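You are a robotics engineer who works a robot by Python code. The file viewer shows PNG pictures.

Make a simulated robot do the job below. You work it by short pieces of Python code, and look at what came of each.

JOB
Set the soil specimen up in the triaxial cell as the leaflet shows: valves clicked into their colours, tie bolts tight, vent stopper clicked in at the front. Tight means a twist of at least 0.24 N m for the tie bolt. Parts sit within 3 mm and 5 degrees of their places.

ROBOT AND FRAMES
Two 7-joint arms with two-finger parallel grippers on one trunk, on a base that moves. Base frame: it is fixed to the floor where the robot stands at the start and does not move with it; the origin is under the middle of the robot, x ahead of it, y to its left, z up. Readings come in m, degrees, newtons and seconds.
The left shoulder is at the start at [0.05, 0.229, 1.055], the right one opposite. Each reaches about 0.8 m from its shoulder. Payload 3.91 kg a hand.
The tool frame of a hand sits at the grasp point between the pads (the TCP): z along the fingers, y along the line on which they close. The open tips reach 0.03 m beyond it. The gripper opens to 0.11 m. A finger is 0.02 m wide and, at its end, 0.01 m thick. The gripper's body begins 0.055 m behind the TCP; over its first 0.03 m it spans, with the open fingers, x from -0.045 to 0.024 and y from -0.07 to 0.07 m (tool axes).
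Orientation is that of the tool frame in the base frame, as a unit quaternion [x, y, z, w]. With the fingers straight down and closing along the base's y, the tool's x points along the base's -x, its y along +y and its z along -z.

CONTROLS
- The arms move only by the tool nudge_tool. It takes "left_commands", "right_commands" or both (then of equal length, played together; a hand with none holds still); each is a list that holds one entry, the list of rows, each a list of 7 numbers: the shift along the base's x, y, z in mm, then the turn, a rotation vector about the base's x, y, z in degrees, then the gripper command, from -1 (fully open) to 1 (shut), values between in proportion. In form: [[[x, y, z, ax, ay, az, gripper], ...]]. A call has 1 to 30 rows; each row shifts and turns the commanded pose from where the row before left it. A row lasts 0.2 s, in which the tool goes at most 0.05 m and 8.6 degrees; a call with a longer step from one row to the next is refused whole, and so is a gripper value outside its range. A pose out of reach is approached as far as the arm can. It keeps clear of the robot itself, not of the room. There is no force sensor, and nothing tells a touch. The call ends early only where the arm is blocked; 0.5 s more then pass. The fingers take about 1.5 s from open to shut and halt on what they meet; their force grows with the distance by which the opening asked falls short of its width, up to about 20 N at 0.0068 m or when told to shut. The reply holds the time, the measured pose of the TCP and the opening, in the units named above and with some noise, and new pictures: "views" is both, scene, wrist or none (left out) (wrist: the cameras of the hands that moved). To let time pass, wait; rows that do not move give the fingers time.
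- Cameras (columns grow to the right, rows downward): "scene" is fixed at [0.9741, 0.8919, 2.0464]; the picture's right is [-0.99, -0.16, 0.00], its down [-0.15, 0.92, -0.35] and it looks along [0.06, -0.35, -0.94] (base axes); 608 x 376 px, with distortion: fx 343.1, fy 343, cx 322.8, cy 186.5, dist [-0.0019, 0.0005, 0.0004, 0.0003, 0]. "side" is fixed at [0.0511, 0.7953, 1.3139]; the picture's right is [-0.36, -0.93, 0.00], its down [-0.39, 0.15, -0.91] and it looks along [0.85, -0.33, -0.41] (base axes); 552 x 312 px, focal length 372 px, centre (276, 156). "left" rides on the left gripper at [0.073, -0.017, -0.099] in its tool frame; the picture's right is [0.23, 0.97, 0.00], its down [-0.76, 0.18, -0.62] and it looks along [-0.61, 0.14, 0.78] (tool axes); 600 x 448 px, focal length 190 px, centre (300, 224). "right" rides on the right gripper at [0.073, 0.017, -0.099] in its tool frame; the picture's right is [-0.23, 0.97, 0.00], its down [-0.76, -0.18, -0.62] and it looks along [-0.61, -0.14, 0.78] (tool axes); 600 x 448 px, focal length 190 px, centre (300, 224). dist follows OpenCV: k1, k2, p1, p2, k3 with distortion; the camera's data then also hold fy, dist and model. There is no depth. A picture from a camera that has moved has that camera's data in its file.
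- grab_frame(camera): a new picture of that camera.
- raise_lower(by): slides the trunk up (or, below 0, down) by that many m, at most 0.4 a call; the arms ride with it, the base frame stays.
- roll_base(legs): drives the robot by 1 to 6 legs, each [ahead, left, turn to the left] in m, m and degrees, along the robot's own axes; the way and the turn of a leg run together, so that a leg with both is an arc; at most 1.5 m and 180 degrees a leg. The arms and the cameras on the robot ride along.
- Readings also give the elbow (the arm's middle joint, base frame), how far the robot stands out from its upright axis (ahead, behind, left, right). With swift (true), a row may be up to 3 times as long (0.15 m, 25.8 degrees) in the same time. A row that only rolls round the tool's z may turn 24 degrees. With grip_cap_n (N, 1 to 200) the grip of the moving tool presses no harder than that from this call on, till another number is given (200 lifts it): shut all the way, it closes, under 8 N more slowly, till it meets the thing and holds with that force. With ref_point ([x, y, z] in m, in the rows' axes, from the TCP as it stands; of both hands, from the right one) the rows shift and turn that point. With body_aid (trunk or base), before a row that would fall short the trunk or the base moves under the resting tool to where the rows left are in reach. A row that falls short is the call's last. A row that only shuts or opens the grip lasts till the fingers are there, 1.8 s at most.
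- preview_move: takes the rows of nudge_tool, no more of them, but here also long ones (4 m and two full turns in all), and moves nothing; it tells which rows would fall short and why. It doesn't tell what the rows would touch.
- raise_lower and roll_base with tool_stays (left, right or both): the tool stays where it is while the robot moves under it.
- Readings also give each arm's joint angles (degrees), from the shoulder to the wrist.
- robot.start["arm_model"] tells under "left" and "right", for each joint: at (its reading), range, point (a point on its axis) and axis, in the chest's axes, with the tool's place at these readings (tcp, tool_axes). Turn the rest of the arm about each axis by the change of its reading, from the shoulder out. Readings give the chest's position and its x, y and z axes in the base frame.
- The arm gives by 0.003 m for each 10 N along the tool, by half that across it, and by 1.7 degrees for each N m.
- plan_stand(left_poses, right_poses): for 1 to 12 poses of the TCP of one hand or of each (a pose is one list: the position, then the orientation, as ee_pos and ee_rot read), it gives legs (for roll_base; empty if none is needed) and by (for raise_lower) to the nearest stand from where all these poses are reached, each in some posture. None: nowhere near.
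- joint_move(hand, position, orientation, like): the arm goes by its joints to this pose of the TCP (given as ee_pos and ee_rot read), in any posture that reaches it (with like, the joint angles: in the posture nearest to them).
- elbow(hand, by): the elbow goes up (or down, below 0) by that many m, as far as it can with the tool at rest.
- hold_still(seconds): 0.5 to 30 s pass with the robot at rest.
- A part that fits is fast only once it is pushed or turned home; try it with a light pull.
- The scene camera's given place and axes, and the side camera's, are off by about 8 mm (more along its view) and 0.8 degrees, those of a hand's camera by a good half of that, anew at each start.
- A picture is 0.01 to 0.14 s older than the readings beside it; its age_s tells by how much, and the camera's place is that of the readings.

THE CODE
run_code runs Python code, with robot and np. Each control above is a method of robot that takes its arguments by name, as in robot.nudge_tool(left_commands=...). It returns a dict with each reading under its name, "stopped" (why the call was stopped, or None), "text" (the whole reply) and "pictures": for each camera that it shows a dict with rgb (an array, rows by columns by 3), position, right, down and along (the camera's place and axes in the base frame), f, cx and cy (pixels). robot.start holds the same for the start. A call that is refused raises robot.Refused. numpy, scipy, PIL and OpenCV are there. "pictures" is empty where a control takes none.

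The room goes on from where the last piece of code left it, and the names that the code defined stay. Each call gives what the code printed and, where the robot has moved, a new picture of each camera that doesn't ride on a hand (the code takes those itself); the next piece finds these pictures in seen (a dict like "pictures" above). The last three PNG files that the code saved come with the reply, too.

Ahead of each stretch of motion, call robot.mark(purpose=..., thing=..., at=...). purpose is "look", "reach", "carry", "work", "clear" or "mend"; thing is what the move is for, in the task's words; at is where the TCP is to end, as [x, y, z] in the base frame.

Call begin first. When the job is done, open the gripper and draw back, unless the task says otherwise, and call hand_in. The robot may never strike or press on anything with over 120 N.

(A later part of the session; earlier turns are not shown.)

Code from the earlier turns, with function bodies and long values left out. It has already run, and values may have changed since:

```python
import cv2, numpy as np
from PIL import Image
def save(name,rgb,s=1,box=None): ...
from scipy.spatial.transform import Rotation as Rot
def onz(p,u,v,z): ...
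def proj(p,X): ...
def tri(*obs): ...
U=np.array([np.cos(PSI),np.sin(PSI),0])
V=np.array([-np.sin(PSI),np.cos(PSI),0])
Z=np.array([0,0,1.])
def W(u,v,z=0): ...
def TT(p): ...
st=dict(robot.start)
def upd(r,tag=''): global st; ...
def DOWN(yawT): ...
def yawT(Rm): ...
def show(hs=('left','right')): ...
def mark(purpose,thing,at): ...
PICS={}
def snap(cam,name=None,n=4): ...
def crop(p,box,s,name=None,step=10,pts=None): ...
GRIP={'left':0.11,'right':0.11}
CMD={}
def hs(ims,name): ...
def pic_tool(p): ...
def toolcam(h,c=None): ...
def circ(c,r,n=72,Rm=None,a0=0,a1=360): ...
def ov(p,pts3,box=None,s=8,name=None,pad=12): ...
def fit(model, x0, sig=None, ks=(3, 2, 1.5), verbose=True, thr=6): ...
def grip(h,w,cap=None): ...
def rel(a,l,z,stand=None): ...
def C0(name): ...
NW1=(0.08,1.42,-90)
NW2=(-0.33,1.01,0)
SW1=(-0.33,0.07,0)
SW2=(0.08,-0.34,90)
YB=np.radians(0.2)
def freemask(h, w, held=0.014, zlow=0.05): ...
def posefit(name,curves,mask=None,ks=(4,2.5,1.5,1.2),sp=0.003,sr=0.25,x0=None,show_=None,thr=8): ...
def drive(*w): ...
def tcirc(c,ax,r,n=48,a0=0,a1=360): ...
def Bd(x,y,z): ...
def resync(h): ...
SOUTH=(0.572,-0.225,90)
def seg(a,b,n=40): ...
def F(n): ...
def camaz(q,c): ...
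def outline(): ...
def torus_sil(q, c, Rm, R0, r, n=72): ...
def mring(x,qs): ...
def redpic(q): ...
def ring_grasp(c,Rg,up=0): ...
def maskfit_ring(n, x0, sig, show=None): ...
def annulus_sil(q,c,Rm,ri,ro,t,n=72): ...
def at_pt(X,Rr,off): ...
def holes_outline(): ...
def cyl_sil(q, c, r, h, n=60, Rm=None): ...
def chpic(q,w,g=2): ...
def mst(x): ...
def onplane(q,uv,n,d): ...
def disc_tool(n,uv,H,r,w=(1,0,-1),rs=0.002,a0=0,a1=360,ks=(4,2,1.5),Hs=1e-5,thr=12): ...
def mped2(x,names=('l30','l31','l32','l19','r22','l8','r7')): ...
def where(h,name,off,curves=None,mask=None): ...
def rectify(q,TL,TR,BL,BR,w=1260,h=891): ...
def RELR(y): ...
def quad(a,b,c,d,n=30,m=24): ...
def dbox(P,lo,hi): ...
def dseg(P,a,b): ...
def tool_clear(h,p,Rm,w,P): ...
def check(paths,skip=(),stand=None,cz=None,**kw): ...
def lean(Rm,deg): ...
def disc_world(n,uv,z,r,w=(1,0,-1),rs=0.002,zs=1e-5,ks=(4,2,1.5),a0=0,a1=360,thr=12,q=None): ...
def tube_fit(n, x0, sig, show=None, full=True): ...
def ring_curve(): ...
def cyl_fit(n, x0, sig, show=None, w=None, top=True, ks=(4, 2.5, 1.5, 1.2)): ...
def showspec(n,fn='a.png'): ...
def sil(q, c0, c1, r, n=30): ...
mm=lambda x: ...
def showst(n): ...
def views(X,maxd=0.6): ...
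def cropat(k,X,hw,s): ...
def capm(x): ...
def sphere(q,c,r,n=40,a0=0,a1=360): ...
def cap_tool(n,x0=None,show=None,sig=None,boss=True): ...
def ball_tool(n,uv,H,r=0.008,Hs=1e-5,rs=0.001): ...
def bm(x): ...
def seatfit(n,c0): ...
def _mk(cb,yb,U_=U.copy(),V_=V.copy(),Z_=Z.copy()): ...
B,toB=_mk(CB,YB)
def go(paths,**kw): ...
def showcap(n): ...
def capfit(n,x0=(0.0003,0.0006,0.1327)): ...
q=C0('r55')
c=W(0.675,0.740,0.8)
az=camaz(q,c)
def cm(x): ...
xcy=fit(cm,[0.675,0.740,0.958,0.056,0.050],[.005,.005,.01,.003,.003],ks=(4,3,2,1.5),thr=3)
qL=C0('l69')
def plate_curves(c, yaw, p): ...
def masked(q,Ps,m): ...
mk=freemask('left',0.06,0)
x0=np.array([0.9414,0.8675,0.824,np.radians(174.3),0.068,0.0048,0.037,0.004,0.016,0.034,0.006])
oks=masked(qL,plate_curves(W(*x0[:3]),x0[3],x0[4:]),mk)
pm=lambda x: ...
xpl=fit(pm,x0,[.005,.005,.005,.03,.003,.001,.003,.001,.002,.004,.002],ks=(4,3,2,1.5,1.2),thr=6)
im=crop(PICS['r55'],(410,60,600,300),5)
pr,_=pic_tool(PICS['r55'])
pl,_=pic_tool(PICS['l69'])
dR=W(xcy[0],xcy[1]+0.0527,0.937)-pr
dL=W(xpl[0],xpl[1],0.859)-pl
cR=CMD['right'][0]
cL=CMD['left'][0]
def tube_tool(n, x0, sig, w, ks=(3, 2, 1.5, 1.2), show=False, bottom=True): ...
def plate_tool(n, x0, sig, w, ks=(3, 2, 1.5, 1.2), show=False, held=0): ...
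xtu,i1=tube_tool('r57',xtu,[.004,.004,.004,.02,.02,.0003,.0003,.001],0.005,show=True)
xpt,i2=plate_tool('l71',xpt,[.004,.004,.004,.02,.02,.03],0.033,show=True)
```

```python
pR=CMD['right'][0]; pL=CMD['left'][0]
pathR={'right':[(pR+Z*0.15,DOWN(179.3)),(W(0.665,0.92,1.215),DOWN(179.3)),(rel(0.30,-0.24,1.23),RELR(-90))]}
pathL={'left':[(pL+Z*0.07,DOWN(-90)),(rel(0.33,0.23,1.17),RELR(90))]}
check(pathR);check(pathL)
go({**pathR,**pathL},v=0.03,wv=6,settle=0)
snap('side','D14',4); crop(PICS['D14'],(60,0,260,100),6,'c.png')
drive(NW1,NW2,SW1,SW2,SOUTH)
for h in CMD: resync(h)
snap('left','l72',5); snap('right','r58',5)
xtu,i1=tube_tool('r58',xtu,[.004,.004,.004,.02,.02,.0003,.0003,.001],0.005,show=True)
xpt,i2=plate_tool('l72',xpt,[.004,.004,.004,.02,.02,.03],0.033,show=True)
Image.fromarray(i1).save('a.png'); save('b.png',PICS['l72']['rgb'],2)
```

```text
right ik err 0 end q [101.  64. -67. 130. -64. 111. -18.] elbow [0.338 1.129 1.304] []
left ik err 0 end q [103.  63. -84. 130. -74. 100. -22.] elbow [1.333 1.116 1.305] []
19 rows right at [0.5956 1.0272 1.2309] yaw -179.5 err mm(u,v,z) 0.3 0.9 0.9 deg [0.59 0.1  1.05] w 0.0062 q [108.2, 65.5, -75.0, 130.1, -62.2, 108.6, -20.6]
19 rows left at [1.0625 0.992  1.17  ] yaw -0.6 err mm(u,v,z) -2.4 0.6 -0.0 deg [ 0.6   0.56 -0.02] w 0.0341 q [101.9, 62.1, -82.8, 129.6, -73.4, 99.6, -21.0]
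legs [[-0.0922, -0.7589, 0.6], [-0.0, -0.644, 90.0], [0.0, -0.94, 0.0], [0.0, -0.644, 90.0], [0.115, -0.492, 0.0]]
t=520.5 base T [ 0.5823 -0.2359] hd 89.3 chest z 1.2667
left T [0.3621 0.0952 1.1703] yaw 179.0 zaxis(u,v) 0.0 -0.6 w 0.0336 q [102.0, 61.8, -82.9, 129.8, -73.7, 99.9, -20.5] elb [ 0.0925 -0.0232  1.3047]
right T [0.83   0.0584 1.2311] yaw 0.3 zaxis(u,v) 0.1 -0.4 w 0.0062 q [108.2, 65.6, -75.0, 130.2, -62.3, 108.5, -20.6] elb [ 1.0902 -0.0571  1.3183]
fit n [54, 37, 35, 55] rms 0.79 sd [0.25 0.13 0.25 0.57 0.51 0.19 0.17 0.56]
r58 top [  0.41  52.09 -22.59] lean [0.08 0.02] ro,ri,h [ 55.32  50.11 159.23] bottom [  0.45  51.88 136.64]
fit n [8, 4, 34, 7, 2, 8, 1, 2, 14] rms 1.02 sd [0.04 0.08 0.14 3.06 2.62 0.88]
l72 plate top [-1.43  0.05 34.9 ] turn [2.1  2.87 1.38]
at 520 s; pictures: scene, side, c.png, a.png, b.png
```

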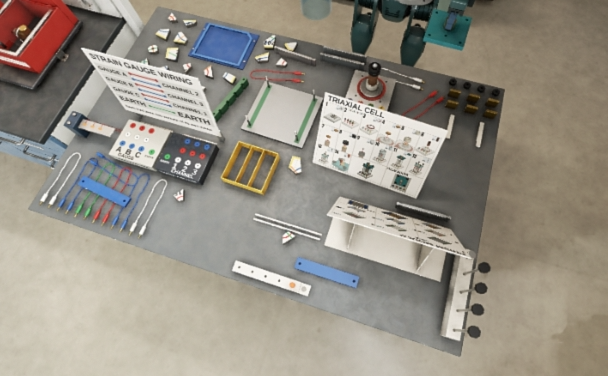

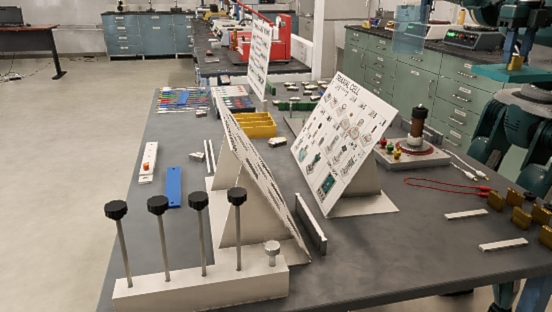

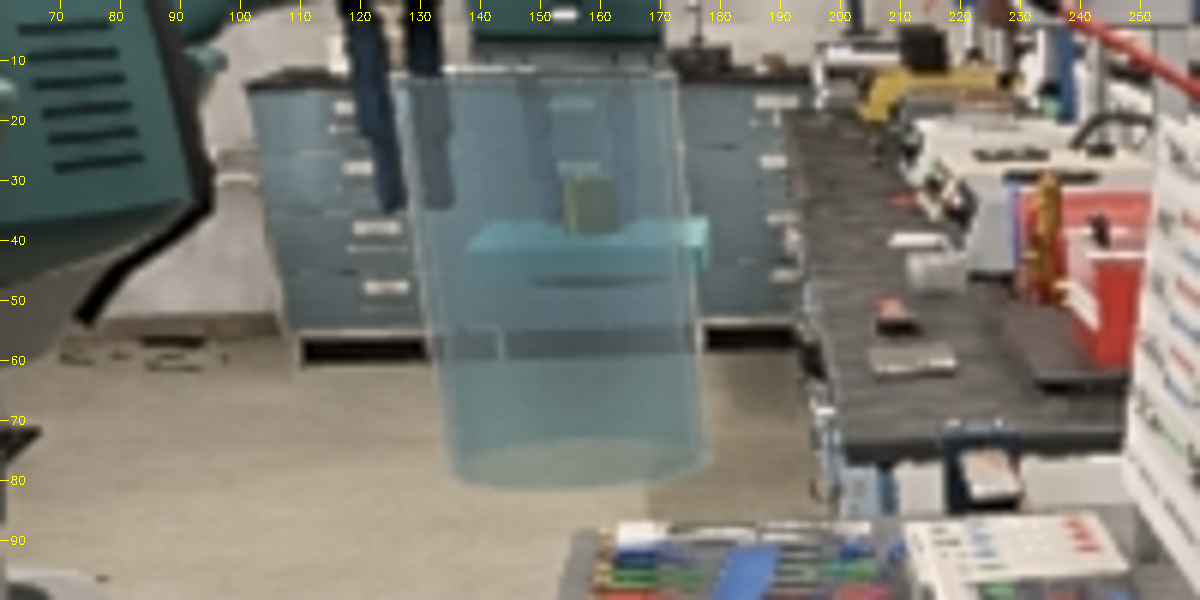

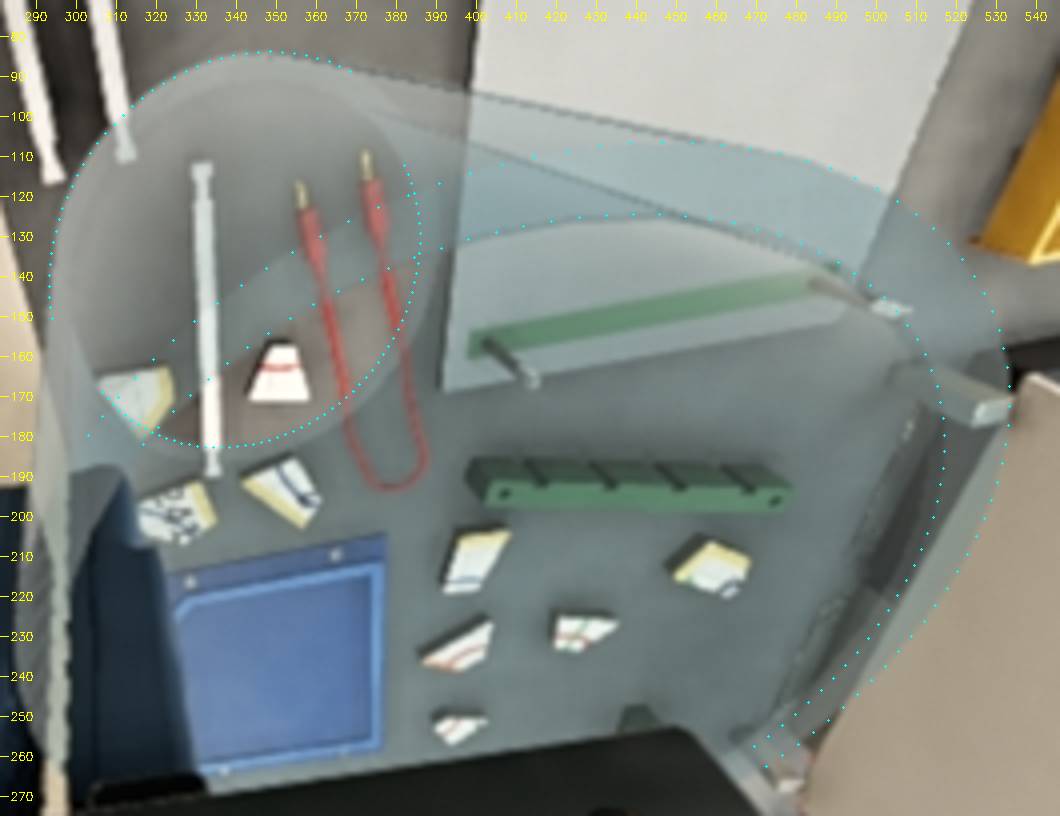

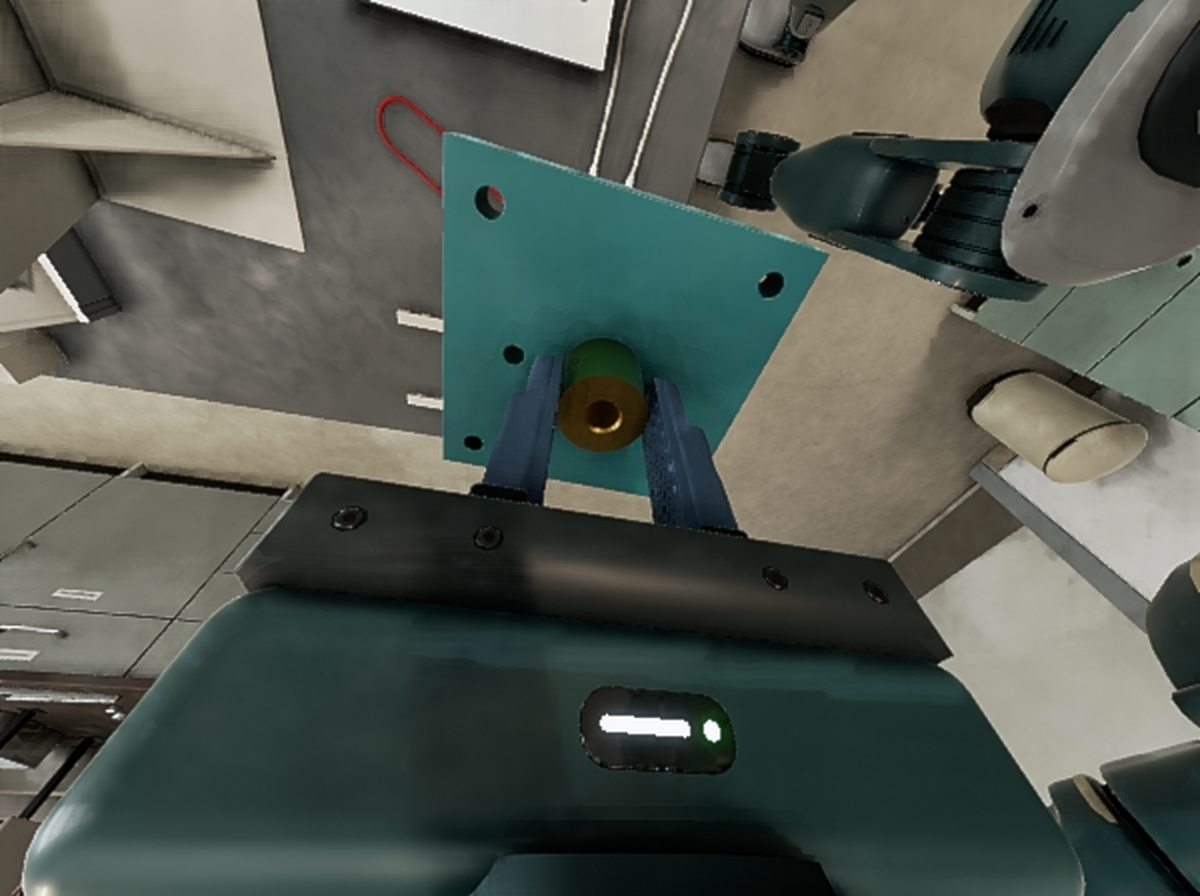

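```python
xpt0=np.array([-0.0026,0.0002,0.045,0,0,0])
xpt,i2=plate_tool('l72',xpt0,[.004,.004,.006,.03,.03,.04],0.033,ks=(8,5,3,2,1.5,1.2),show=True)
xpt,i2=plate_tool('l72',xpt,[.004,.004,.006,.03,.03,.04],0.033,show=True)
Image.fromarray(i2).save('a.png'); print(st['time'] if 'time' in st else st.keys())
snap('side','D15',4); crop(PICS['D15'],(440,20,552,110),8,'b.png');
```

```text
fit n [48, 31, 35, 17, 24, 24, 12, 26, 17] rms 0.81 sd [0.03 0.04 0.08 1.71 1.32 0.64]
l72 plate top [-2.54 -0.07 46.51] turn [ 0.12 -0.22  1.13]
fit n [49, 30, 36, 18, 24, 24, 14, 25, 17] rms 0.80 sd [0.03 0.04 0.08 1.73 1.29 0.64]
l72 plate top [-2.54 -0.07 46.47] turn [ 0.17 -0.21  1.13]
dict_keys(['stopped', 'text', 'time_s', 'left_ee_pos', 'left_ee_rot', 'left_gripper_width', 'left_joint angles', 'left_elbow', 'right_ee_pos', 'right_ee_rot', 'right_gripper_width', 'right_joint angles', 'right_elbow', 'trunk travel left (down, up)', 'robot x, y, heading', 'stands out', 'chest position', 'chest axes', 'cut short', 'pictures'])
at 520 s; pictures: a.png, b.png
```

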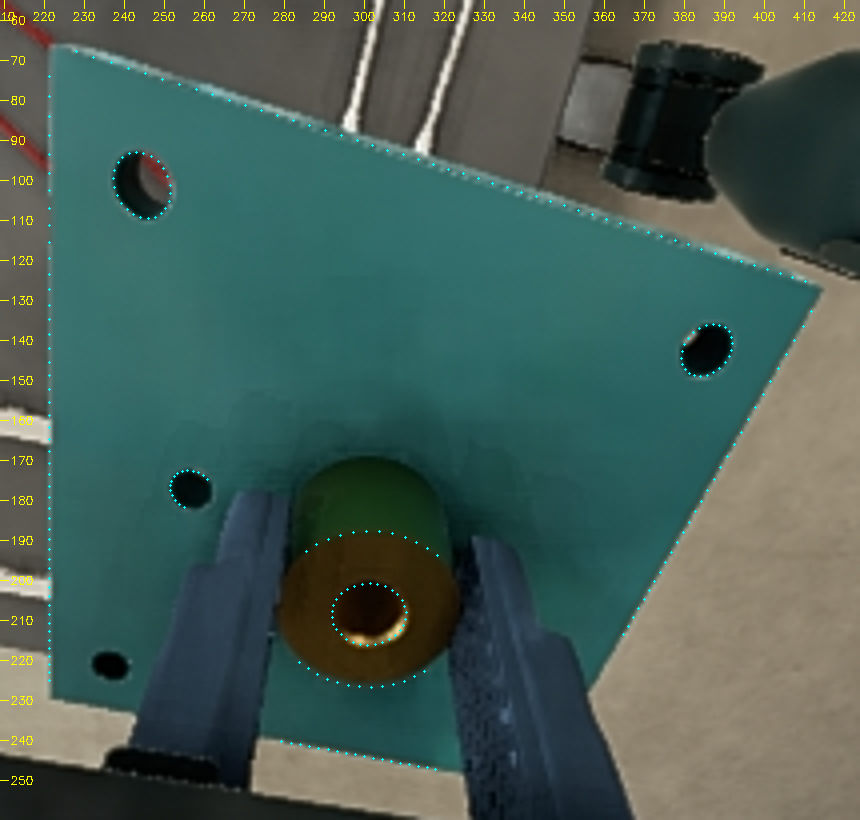

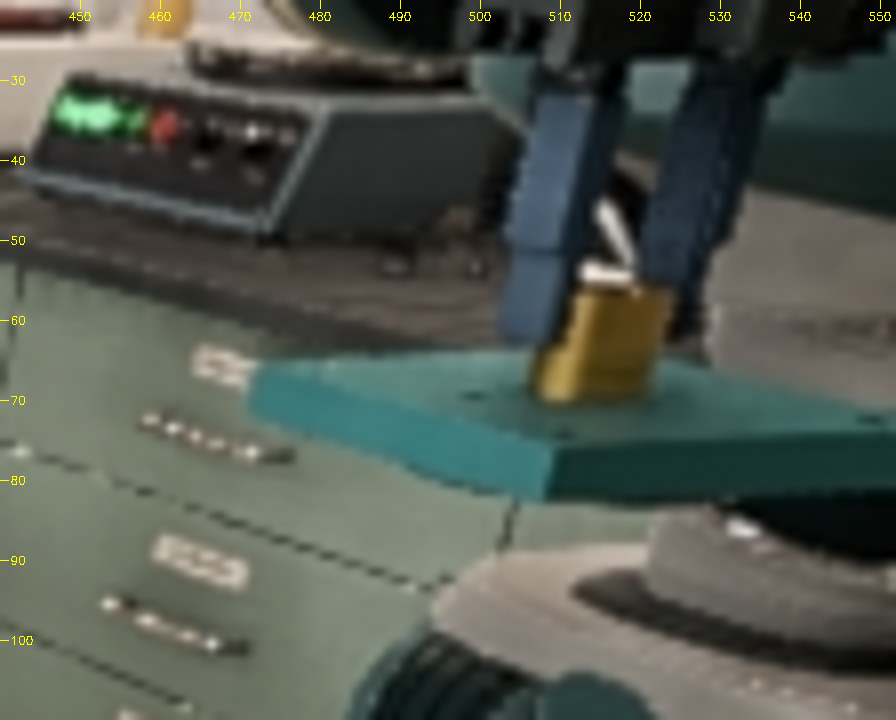

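```python
CYB=np.array([0.0004,0.0520,0.1367]); Rr=DOWN(45)
tgt=at_pt(B(0,0,22),Rr,CYB); print(TT(tgt)); assert abs(tgt[2]-0.985)<0.003
path={'right':[(tgt+Z*0.185,Rr),(tgt,Rr)]}; check(path)
mark('carry','clear cylinder',at_pt(B(0,0,3),Rr,CYB))
go(path,v=0.04,rad=0.035)
def watch(n):
    global xpt
    snap('left',n,2); xpt=plate_tool(n,xpt,[.004,.004,.006,.03,.03,.04],0.033,ks=(4,3,2,1.5,1.2)); print('   t',st['time_s'],'boss in pads %.1f mm'%(31-(xpt[2]*1e3-32.5)))
watch('l73')
mC=freemask('right',0.006,0)
X=where('right','r59',CYB,mask=mC)
def showcyl(n):
    q=F(n); pf,Rf=PICS[n]['ftcp']
    P=[circ(B(0,0,12),0.0483,60),pf+Rf.apply(tcirc(CYB,[0,0,1],0.050,40))]+holes_outline()[:4]
    hs([crop(q,(270,40,420,200),5),ov(q,P,(270,40,420,200),5)],'a.png')
showcyl('r59'); save('b.png',PICS['r59']['rgb'],2)
```

```text
[0.6091 0.1532 0.9853]
right ik err 0 end q [ 83.  20. -99. 104. -99.  81. -50.] elbow [0.902 0.106 1.226] []
13 rows right at [0.6105 0.1536 0.9866] yaw 45.8 err mm(u,v,z) 1.3 0.3 1.3 deg [-0.22 -0.44  0.76] w 0.0062 q [81.8, 20.2, -97.1, 104.1, -99.7, 82.8, -51.4]
fit n [49, 30, 28, 18, 22, 24, 15, 25, 22] rms 0.70 sd [0.03 0.04 0.07 1.63 1.31 0.63]
l73 plate top [-2.55 -0.08 47.78] turn [-0.17 -0.22  1.3 ]
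   t 523.7 boss in pads 15.7 mm
r59 TCP in base frame [ 39.73 -39.37 158.23] tilt(u,v) 0.50 -0.26 yaw 45.75 | read [ 35.6 -34.7 154.6] n 208 med px 0.13
  part at [ 3.52 -3.87 21.05] chest [-0.0003, 0.0009, 1.0]
at 524 s; pictures: scene, side, a.png, b.png
```

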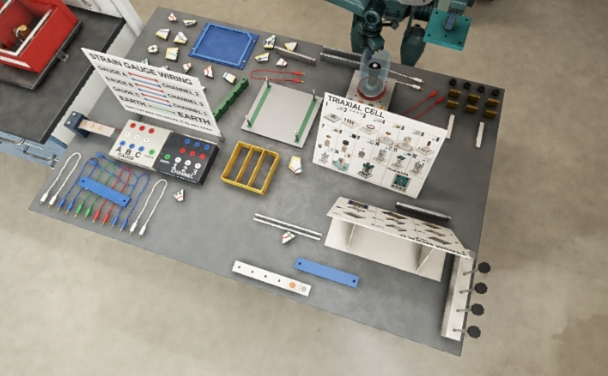

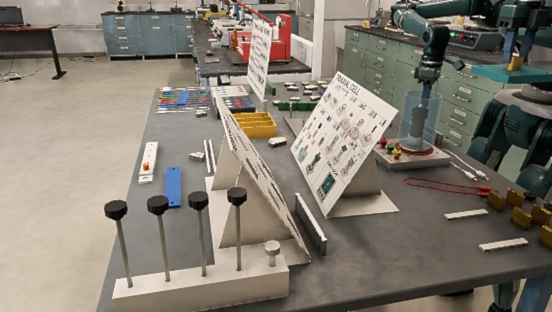

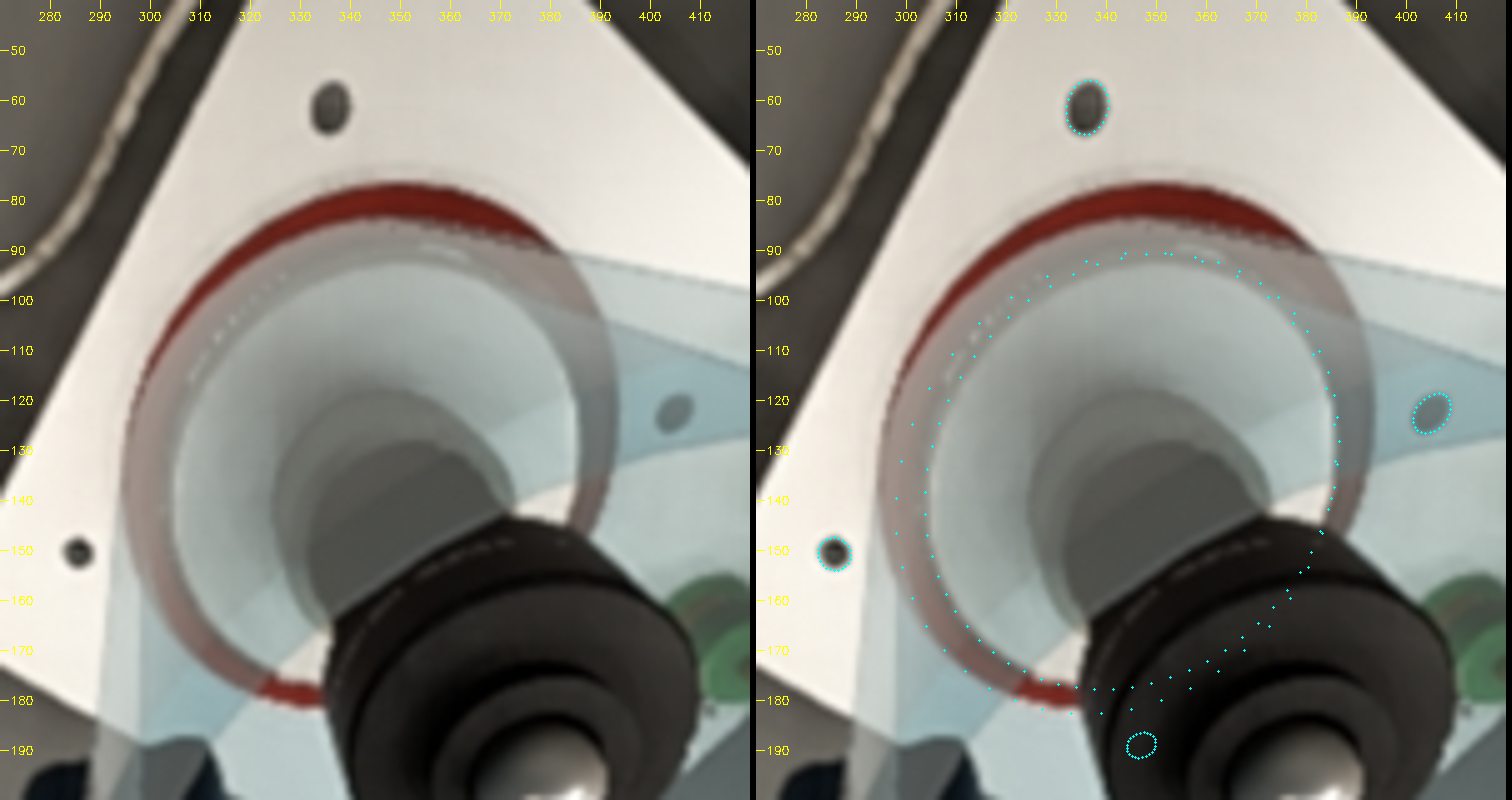

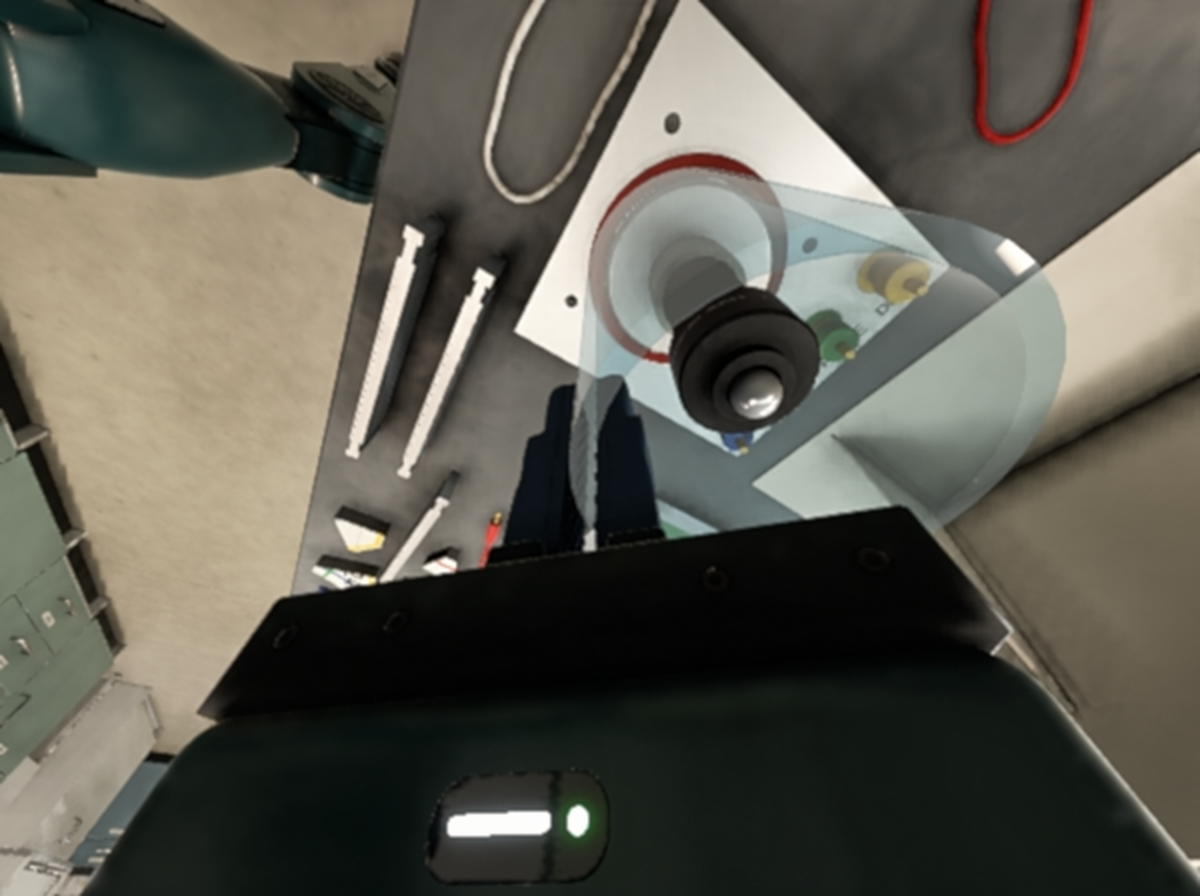

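```python
def level(h,n,off,Xt,yaw=None):
    # commanded pose that puts the tool point off at Xt (cell frame, mm) with the tool upright, from the fit in picture n
    pf,Rf=PICS[n]['ftcp']; Rt=DOWN(yawT(Rf) if yaw is None else yaw); dR_=Rt*Rf.inv(); pt=B(*Xt)-Rt.apply(off)
    return CMD[h][0]+(pt-pf),dR_*CMD[h][1]
p,Rr=level('right','r59',CYB,(0,0,14)); print(((p-CMD['right'][0])*1e3).round(1))
go({'right':[(p,Rr)]},v=0.006,settle=0)
X=where('right','r60',CYB,mask=mC); showcyl('r60')
if np.hypot(X[0],X[1])<1.6:
    p=CMD['right'][0]+Bd(-X[0]*0.8,-X[1]*0.8,0)
    go({'right':[(p-Z*0.001,),(p+Bd(0,0,2.0-X[2]),)]},v=0.006,settle=0,rad=0.0005)
    X=where('right','r61',CYB,mask=mC); showcyl('r61')
    xtu=tube_tool('r61',xtu,[.004,.004,.004,.02,.02,.0003,.0003,.001],0.005)
watch('l74')
```

```text
[-1.9  3.5 -7.5]
3 rows right at [0.6079 0.1566 0.9762] yaw 45.8 err mm(u,v,z) 1.1 0.1 -1.5 deg [-0.39 -0.53  0.78] w 0.0062 q [80.9, 19.6, -97.5, 102.6, -100.6, 81.8, -52.1]
r60 TCP in base frame [ 36.78 -35.87 149.21] tilt(u,v) 0.08 -0.17 yaw 45.71 | read [ 33.  -31.6 144.2] n 191 med px 0.14
  part at [-0.4  -0.13 12.35] chest [-0.0004, 0.001, 1.0]
4 rows right at [0.6089 0.1546 0.9688] yaw 45.7 err mm(u,v,z) 1.8 -2.0 1.4 deg [-0.34 -0.44  0.68] w 0.0062 q [80.1, 19.7, -98.1, 102.4, -101.7, 80.9, -52.1]
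r61 TCP in base frame [ 37.45 -36.95 141.54] tilt(u,v) -0.06 -0.01 yaw 45.72 | read [ 34.  -33.6 136.8] n 199 med px 0.16
  part at [-0.07 -0.82  4.87] chest [-0.0003, 0.0002, 1.0]
fit n [60, 45, 38, 41] rms 1.00 sd [0.25 0.13 0.26 0.64 0.53 0.19 0.17 0.58]
r61 top [ -0.21  52.21 -21.94] lean [-0.02  0.15] ro,ri,h [ 55.85  49.86 158.04] bottom [  0.22  52.26 136.1 ]
fit n [50, 30, 15, 18, 22, 24, 16, 26, 24] rms 0.72 sd [0.04 0.04 0.07 1.78 1.3  0.68]
l74 plate top [-2.6  -0.07 48.44] turn [-0.13 -0.24  1.48]
   t 525.5 boss in pads 15.1 mm
at 526 s; pictures: scene, side, a.png
```

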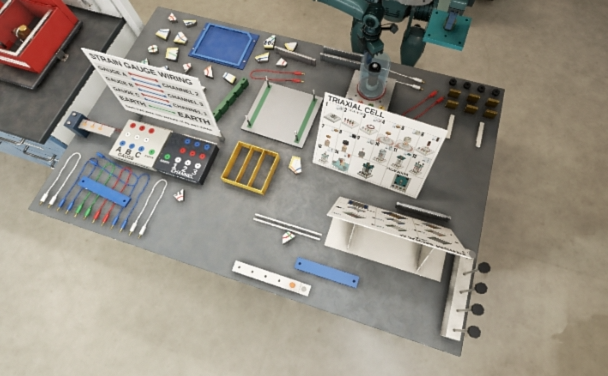

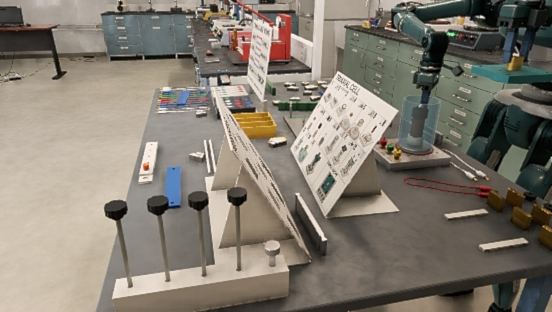

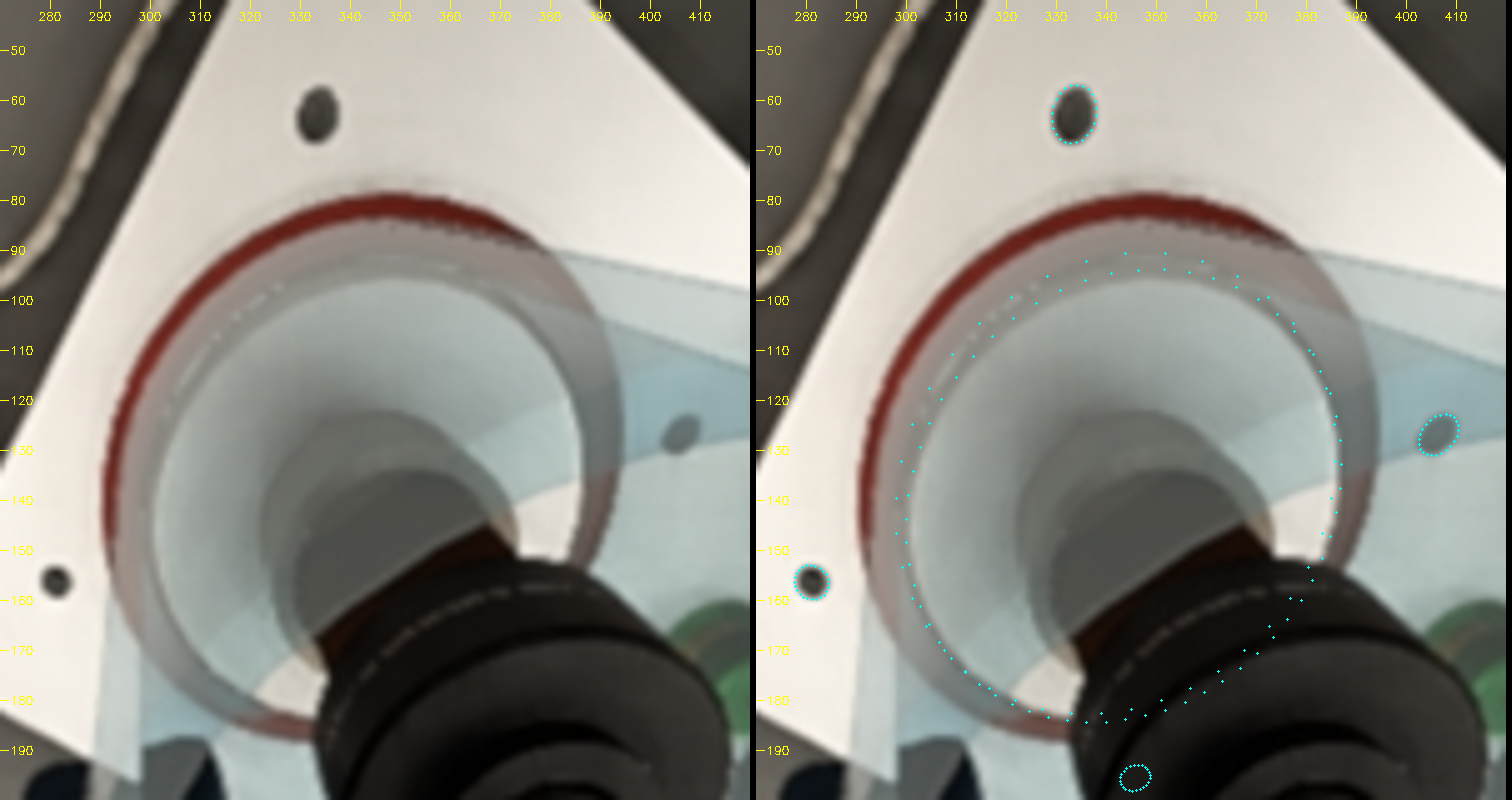

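```python
q=F('l64'); crop(q,(340,0,520,140),6,'a.png'); crop(F('r59'),(150,90,290,250),6,'b.png'); crop(F('l64'),(60,0,260,260),4,'c.png');
```

```text
at 526 s; pictures: a.png, b.png, c.png
```

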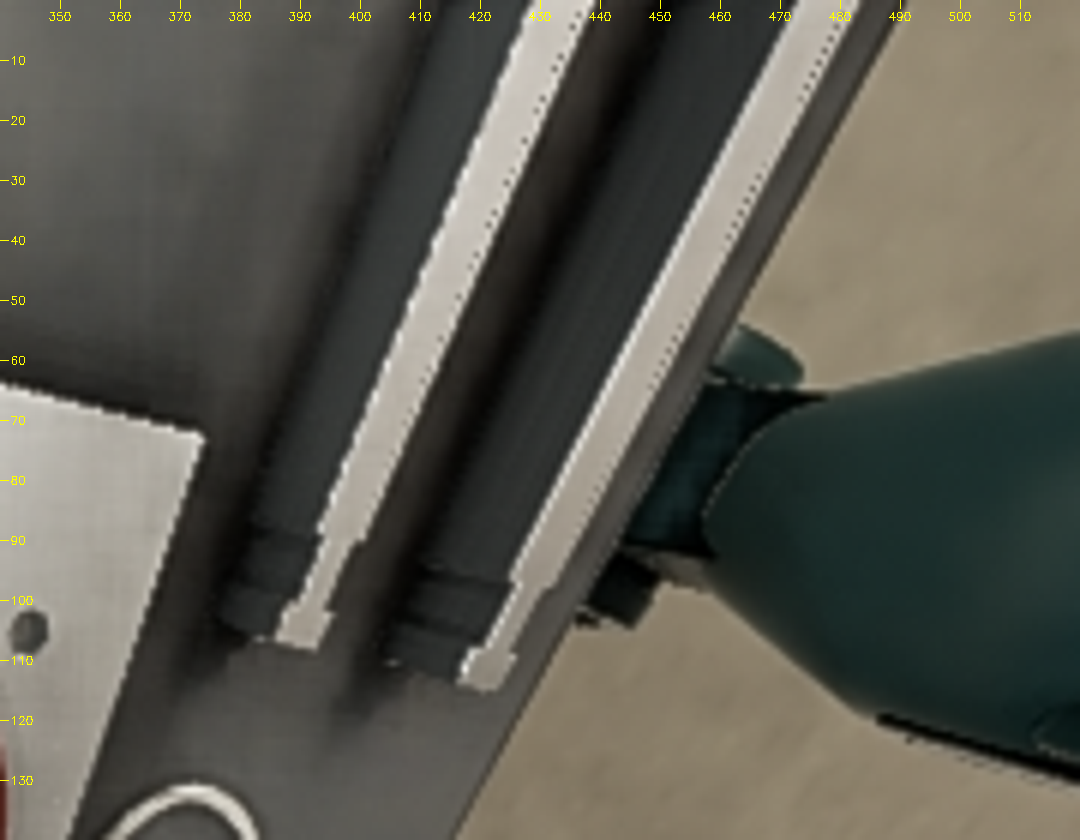

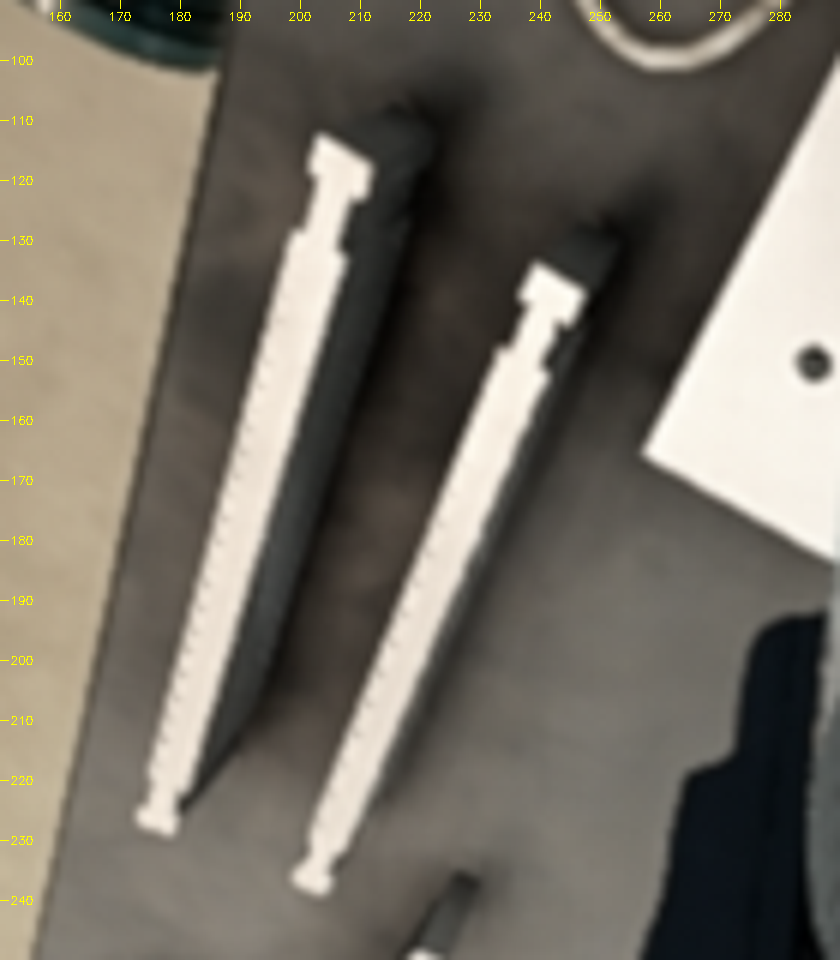

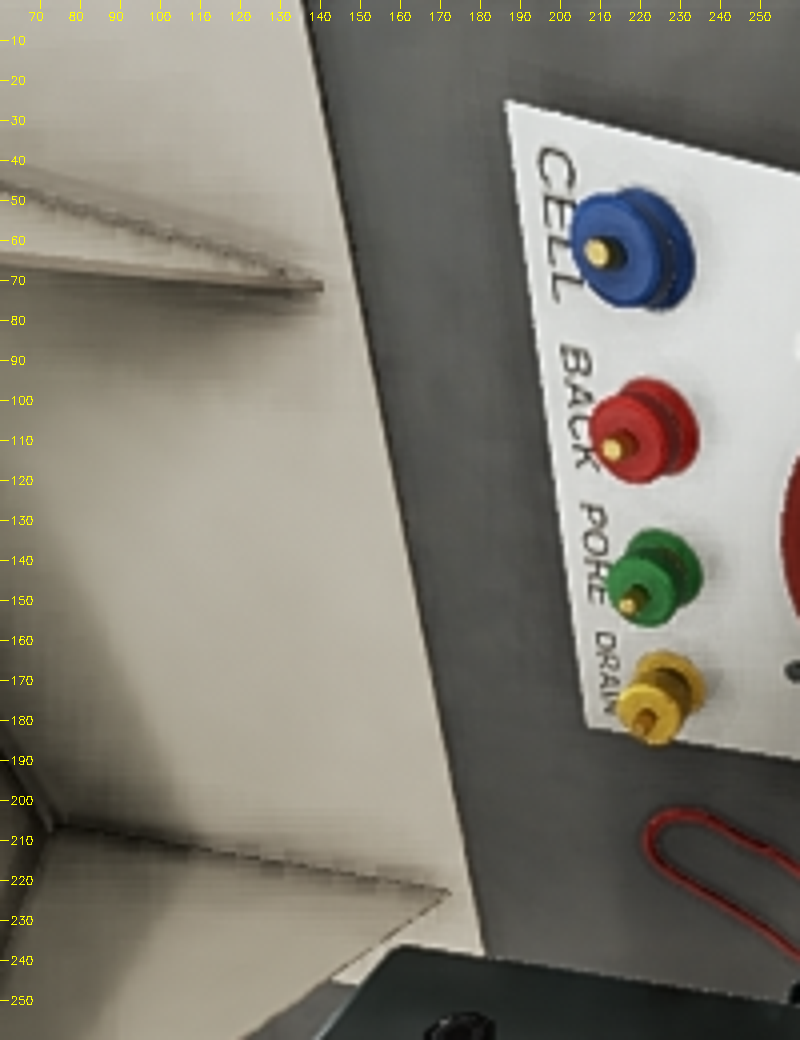

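```python
for a,b in(((386,106.5),(247.5,138.3)),((416.5,113.5),(212,117.2))):
    Xr,e=tri((F('l64'),*a),(F('r59'),*b)); print(TT(Xr).round(4),e)
zr=Xr[2]; q=F('l64')
def line_from(q,a,b,z,n=50):
    A,Bq=onz(q,*a,z),onz(q,*b,z); d=Bq-A; nn=np.cross(Z,d); nn/=np.linalg.norm(nn)
    x=fit(lambda x:[(q,seg(A+nn*x[0],Bq+nn*x[1],n))],[0,0],[.003,.003],ks=(2,1.5,1.2),verbose=False); print((x*1e3).round(2)); return seg(A+nn*x[0],Bq+nn*x[1],n)
LM=[line_from(q,(137,4),(180.5,232),0.803,70),line_from(q,(488,4),(460,55),0.8,20),line_from(q,(432,109),(400,168),0.8,20),
    line_from(q,(425.5,4),(394,86),zr,30),line_from(q,(437,4),(401.5,88),zr,30),line_from(q,(470.5,4),(426,94),zr,30),line_from(q,(482,4),(434,95),zr,30),
    line_from(q,(66,66.6),(136,72.2),0.803,3)][:7]
def platemask(xp,w=0.033,grow=0.002):
    q=toolcam('left'); m=freemask('left',w,0); c=np.array(xp[:3]); Rm=Rot.from_rotvec(xp[3:6]); s=0.067+grow
    P=np.array([c+Rm.apply([i*s,j*s,k]) for i in(-1,1) for j in(-1,1) for k in(0,0.025)])
    cv2.fillConvexPoly(m,cv2.convexHull(proj(q,P).round().astype(np.int32)),0); return m
for n in('l65','l67'):
    keep=dict(PICS[n]); print('full',toB(keep['ftcp'][0]).round(2))
    posefit(n,outline()+LM,mask=platemask(xpt)); PICS[n]=keep
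```

```text
[0.6333 0.0903 0.8372] [array([-0.9,  0.4]), array([-0.8,  0.2])]
[0.6337 0.0479 0.8368] [array([-0.7,  0.2]), array([-0.7,  0.1])]
[-0.99 -1.43]
[1.39 2.13]
[0.74 1.32]
[ 1.46 -0.28]
[0.47 0.1 ]
[ 0.44 -0.27]
[-0.41 -0.23]
[-0.18  0.04]
full [  0.03   1.21 173.98]
l65 TCP in base frame [  0.25   1.42 173.99] tilt(u,v) 0.23 -0.78 yaw 177.51 | read [  0.8   3.6 177.3] n 317 med px 0.07
full [ -0.86   0.57 190.54]
l67 TCP in base frame [ -0.72   0.38 190.47] tilt(u,v) 0.24 -0.72 yaw 177.51 | read [  0.4   3.9 193.6] n 319 med px 0.08
at 526 s; pictures: none, as the robot has not moved
```

```python
park=rel(0.33,-0.25,1.17)
mark('clear','clear cylinder',park)
grip('right',0.017)
X=where('right','r62',CYB,mask=freemask('right',0.017,0))
xtu=tube_tool('r62',xtu,[.004,.004,.004,.02,.02,.0002,.0002,.001],0.017)
pf,Rf=PICS['r62']['ftcp']; CYT=toB(pf+Rf.apply(xtu[:3])); print('cylinder top',CYT.round(2))
assert np.hypot(*CYT[:2])<2.5 and abs(CYT[2]-163.5)<2
Rl=DOWN(180+np.degrees(YB)+1.8+0.4); off=xpt[:3]+[0,0,0.0015]
tl=at_pt(B(CYT[0],CYT[1],163.9+5+24.3),Rl,off); print(TT(tl)); assert abs(tl[2]-1.07)<0.005
p=CMD['right'][0]
mark('carry','top plate',tl-Z*0.011)
go({'right':[(p+Z*0.085,None,0.017),(W(0.70,0.12,1.10),DOWN(30),0.017),(park,RELR(-90),0.017)],'left':[(tl+Z*0.03,Rl),(tl,Rl)]},v=0.038,delay={'left':4},rad=0.025,settle=0)
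def plate_where(n):
    global xpt
    snap('left',n,4); xpt=plate_tool(n,xpt,[.004,.004,.006,.03,.03,.04],max(st['left_gripper_width'],0.033),ks=(4,3,2,1.5,1.2))
    pf,Rf=posefit(n,outline()+LM,mask=platemask(xpt,max(st['left_gripper_width'],0.033)),show_='a.png'); Rp=Rf*Rot.from_rotvec(xpt[3:6]); c=toB(pf+Rf.apply(xpt[:3])); f=Rp.apply([0,-1,0]); nz=Rp.apply([0,0,1.])
    yaw=np.degrees(np.arctan2(f@V,f@U)-YB)-90
    print('  plate top',c.round(2),'spigot',toB(pf+Rf.apply(xpt[:3])+nz*0.0243).round(2),'yaw %.2f'%yaw,'tilt %.2f %.2f'%(np.degrees(nz@U),np.degrees(nz@V)),'| t',st['time_s'],'boss in pads %.1f'%(31-(xpt[2]*1e3-32.5)),'chest',st['chest axes'][2])
    return pf+Rf.apply(xpt[:3]),Rp,yaw
cP,Rp,yP=plate_where('l75')
```

```text
grip right at [0.6093 0.155  0.9673] yaw 45.8 err mm(u,v,z) 2.2 -1.6 -0.2 deg [-0.33 -0.43  0.78] w 0.0174 q [79.9, 19.4, -98.2, 101.9, -101.8, 80.8, -52.3]
r62 TCP in base frame [ 36.82 -35.33 139.41] tilt(u,v) -0.02 -0.04 yaw 45.74 | read [ 34.4 -33.2 135.3] n 192 med px 0.12
  part at [-0.62  0.72  2.7 ] chest [-0.0003, 0.0006, 1.0]
fit n [54, 77, 37, 45] rms 0.97 sd [0.18 0.08 0.18 0.6  0.52 0.14 0.12 0.46]
r62 top [  0.68  50.55 -23.56] lean [-0.01  0.01] ro,ri,h [ 56.06  49.74 157.15] bottom [  0.72  50.57 133.6 ]
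cylinder top [  0.28  -0.4  162.96]
[0.575  0.1894 1.0697]
13 rows right at [0.8387 0.089  1.1709] yaw 0.4 err mm(u,v,z) 1.7 -1.6 0.9 deg [-0.39 -0.03  1.16] w 0.0174 q [99.4, 67.4, -80.1, 129.8, -74.9, 101.9, -26.7]
13 rows left at [0.5766 0.1895 1.069 ] yaw -177.9 err mm(u,v,z) 1.6 0.1 -0.8 deg [-0.41 -0.22 -0.26] w 0.0336 q [90.5, 17.5, -92.0, 96.7, -89.3, 88.0, -8.1]
fit n [46, 30, 47, 18, 17, 22, 15, 25, 24] rms 0.90 sd [0.03 0.04 0.08 1.46 1.54 0.76]
l75 plate top [-1.76  0.28 49.16] turn [ 0.52 -0.75  1.93]
l75 TCP in base frame [  4.29  -1.77 242.74] tilt(u,v) 0.14 -0.40 yaw -178.02 | read [  5.3   1.4 245.6] n 298 med px 0.09
  plate top [  2.66  -2.45 193.58] spigot [  2.39  -2.41 169.28] yaw -0.15 tilt -0.62 0.10 | t 529.8 boss in pads 14.3 chest [0.0001, 0.0008, 1.0]
at 530 s; pictures: scene, side, a.png
```

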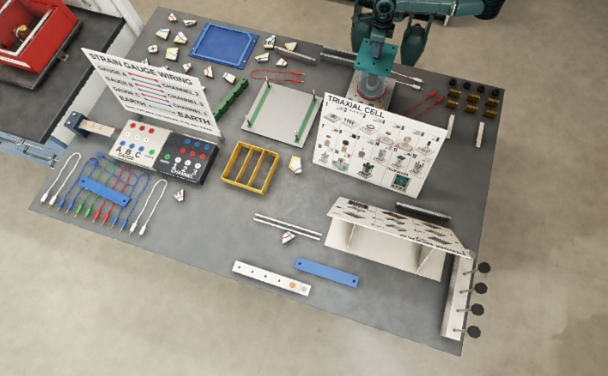

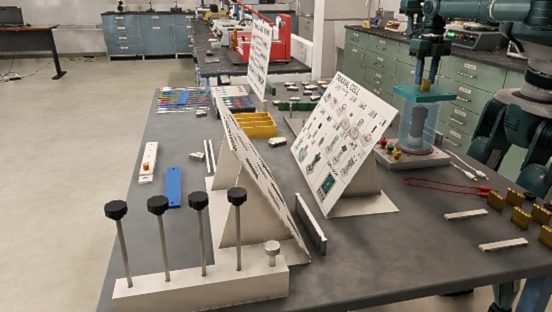

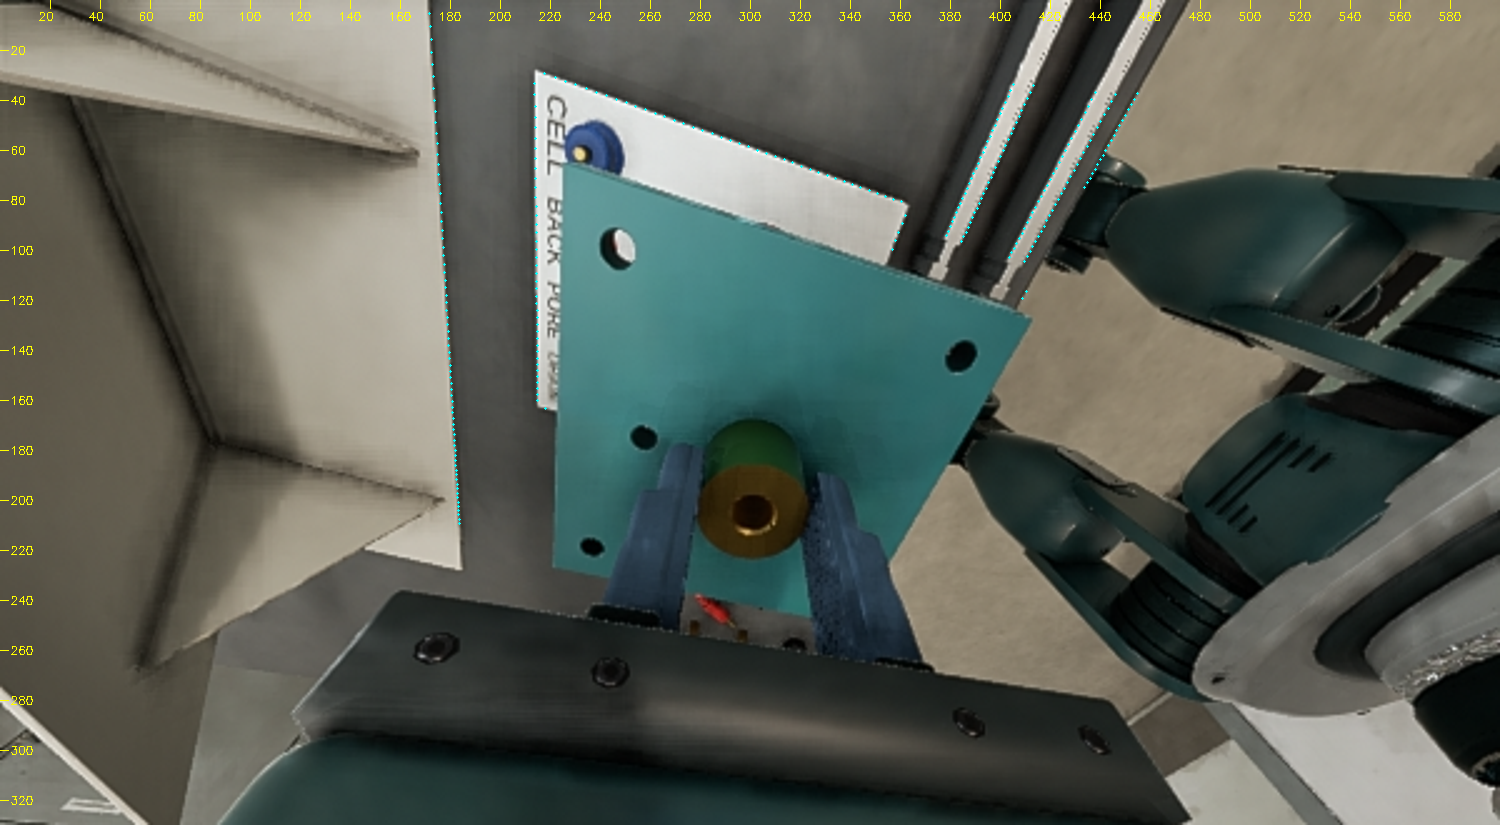

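```python
def plate_curves_tool(x):
    p=xpl[4:]; c=np.array(x[:3]); Rm=Rot.from_rotvec(x[3:6]); f=Rm.apply([0,-1,0]); s=Rm.apply([1,0,0]); n_=Rm.apply([0,0,1]); hs_=p[0]; out=[]
    for a,b in((f,s),(-f,s),(-s,f)): out.append(seg(c+a*hs_-b*(hs_-.004),c+a*hs_+b*(hs_-.004),50))
    out+=[tcirc(c+f*i*0.052+s*j*0.052,n_,p[1],24) for i in(-1,1) for j in(-1,1)]
    return out+[tcirc(c+f*p[2],n_,p[3],24),tcirc(c-n_*p[5],n_,p[4],48),tcirc(c,n_,p[4],24,-13-60,-13+60)]
def plate_tool(n,x0,sig,w,ks=(3,2,1.5,1.2),show=False):
    h=PICS[n]['cam']; q=toolcam(h); q['rgb']=PICS[n]['rgb']; mk=cv2.dilate(freemask(h,w,0),np.ones((3,3),np.uint8))
    oks=masked(q,plate_curves_tool(x0),mk); mm=lambda x:[(q,P[o]) for P,o in zip(plate_curves_tool(x),oks) if o.sum()>5]
    x=fit(mm,x0,sig,ks=ks,thr=4,verbose=False); print(n,'plate top',(x[:3]*1e3).round(2),'turn',np.degrees(x[3:6]).round(2))
    return (x,ov(q,[P for _,P in mm(x)],None,5)) if show else x
for n,z_ in(('l71',0.0354),('l73',0.0478),('l74',0.0484),('l75',0.050)):
    xx,im=plate_tool(n,np.array([-0.0026,0,z_,0,-0.004,0.0 if n=='l71' else 0.028]),[.004,.004,.006,.03,.03,.04],0.033,show=True)
xpt=xx; Image.fromarray(im).save('a.png')
def plate_report(n):
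    pf,Rf=PICS[n]['ftcp']; Rp=Rf*Rot.from_rotvec(xpt[3:6]); c=toB(pf+Rf.apply(xpt[:3])); f=Rp.apply([0,-1,0]); nz=Rp.apply([0,0,1.]); yaw=np.degrees(np.arctan2(f@V,f@U)-YB)-90
    print('  plate top',c.round(2),'spigot',toB(pf+Rf.apply(xpt[:3])+nz*0.0243).round(2),'yaw %.2f'%yaw,'tilt %.2f %.2f'%(np.degrees(nz@U),np.degrees(nz@V))); return pf+Rf.apply(xpt[:3]),Rp,yaw
cP,Rp,yP=plate_report('l75')
```

```text
l71 plate top [-2.65  0.15 35.38] turn [ 0.11 -0.29  0.04]
l73 plate top [-2.68 -0.05 47.77] turn [-0.16 -0.2   1.22]
l74 plate top [-2.69  0.   48.37] turn [ 0.05 -0.2   1.51]
l75 plate top [-2.71  0.02 49.77] turn [ 0.1  -0.47  2.06]
  plate top [  1.7   -2.23 192.96] spigot [  1.56  -2.36 168.66] yaw -0.28 tilt -0.33 -0.31
at 530 s; pictures: a.png
```

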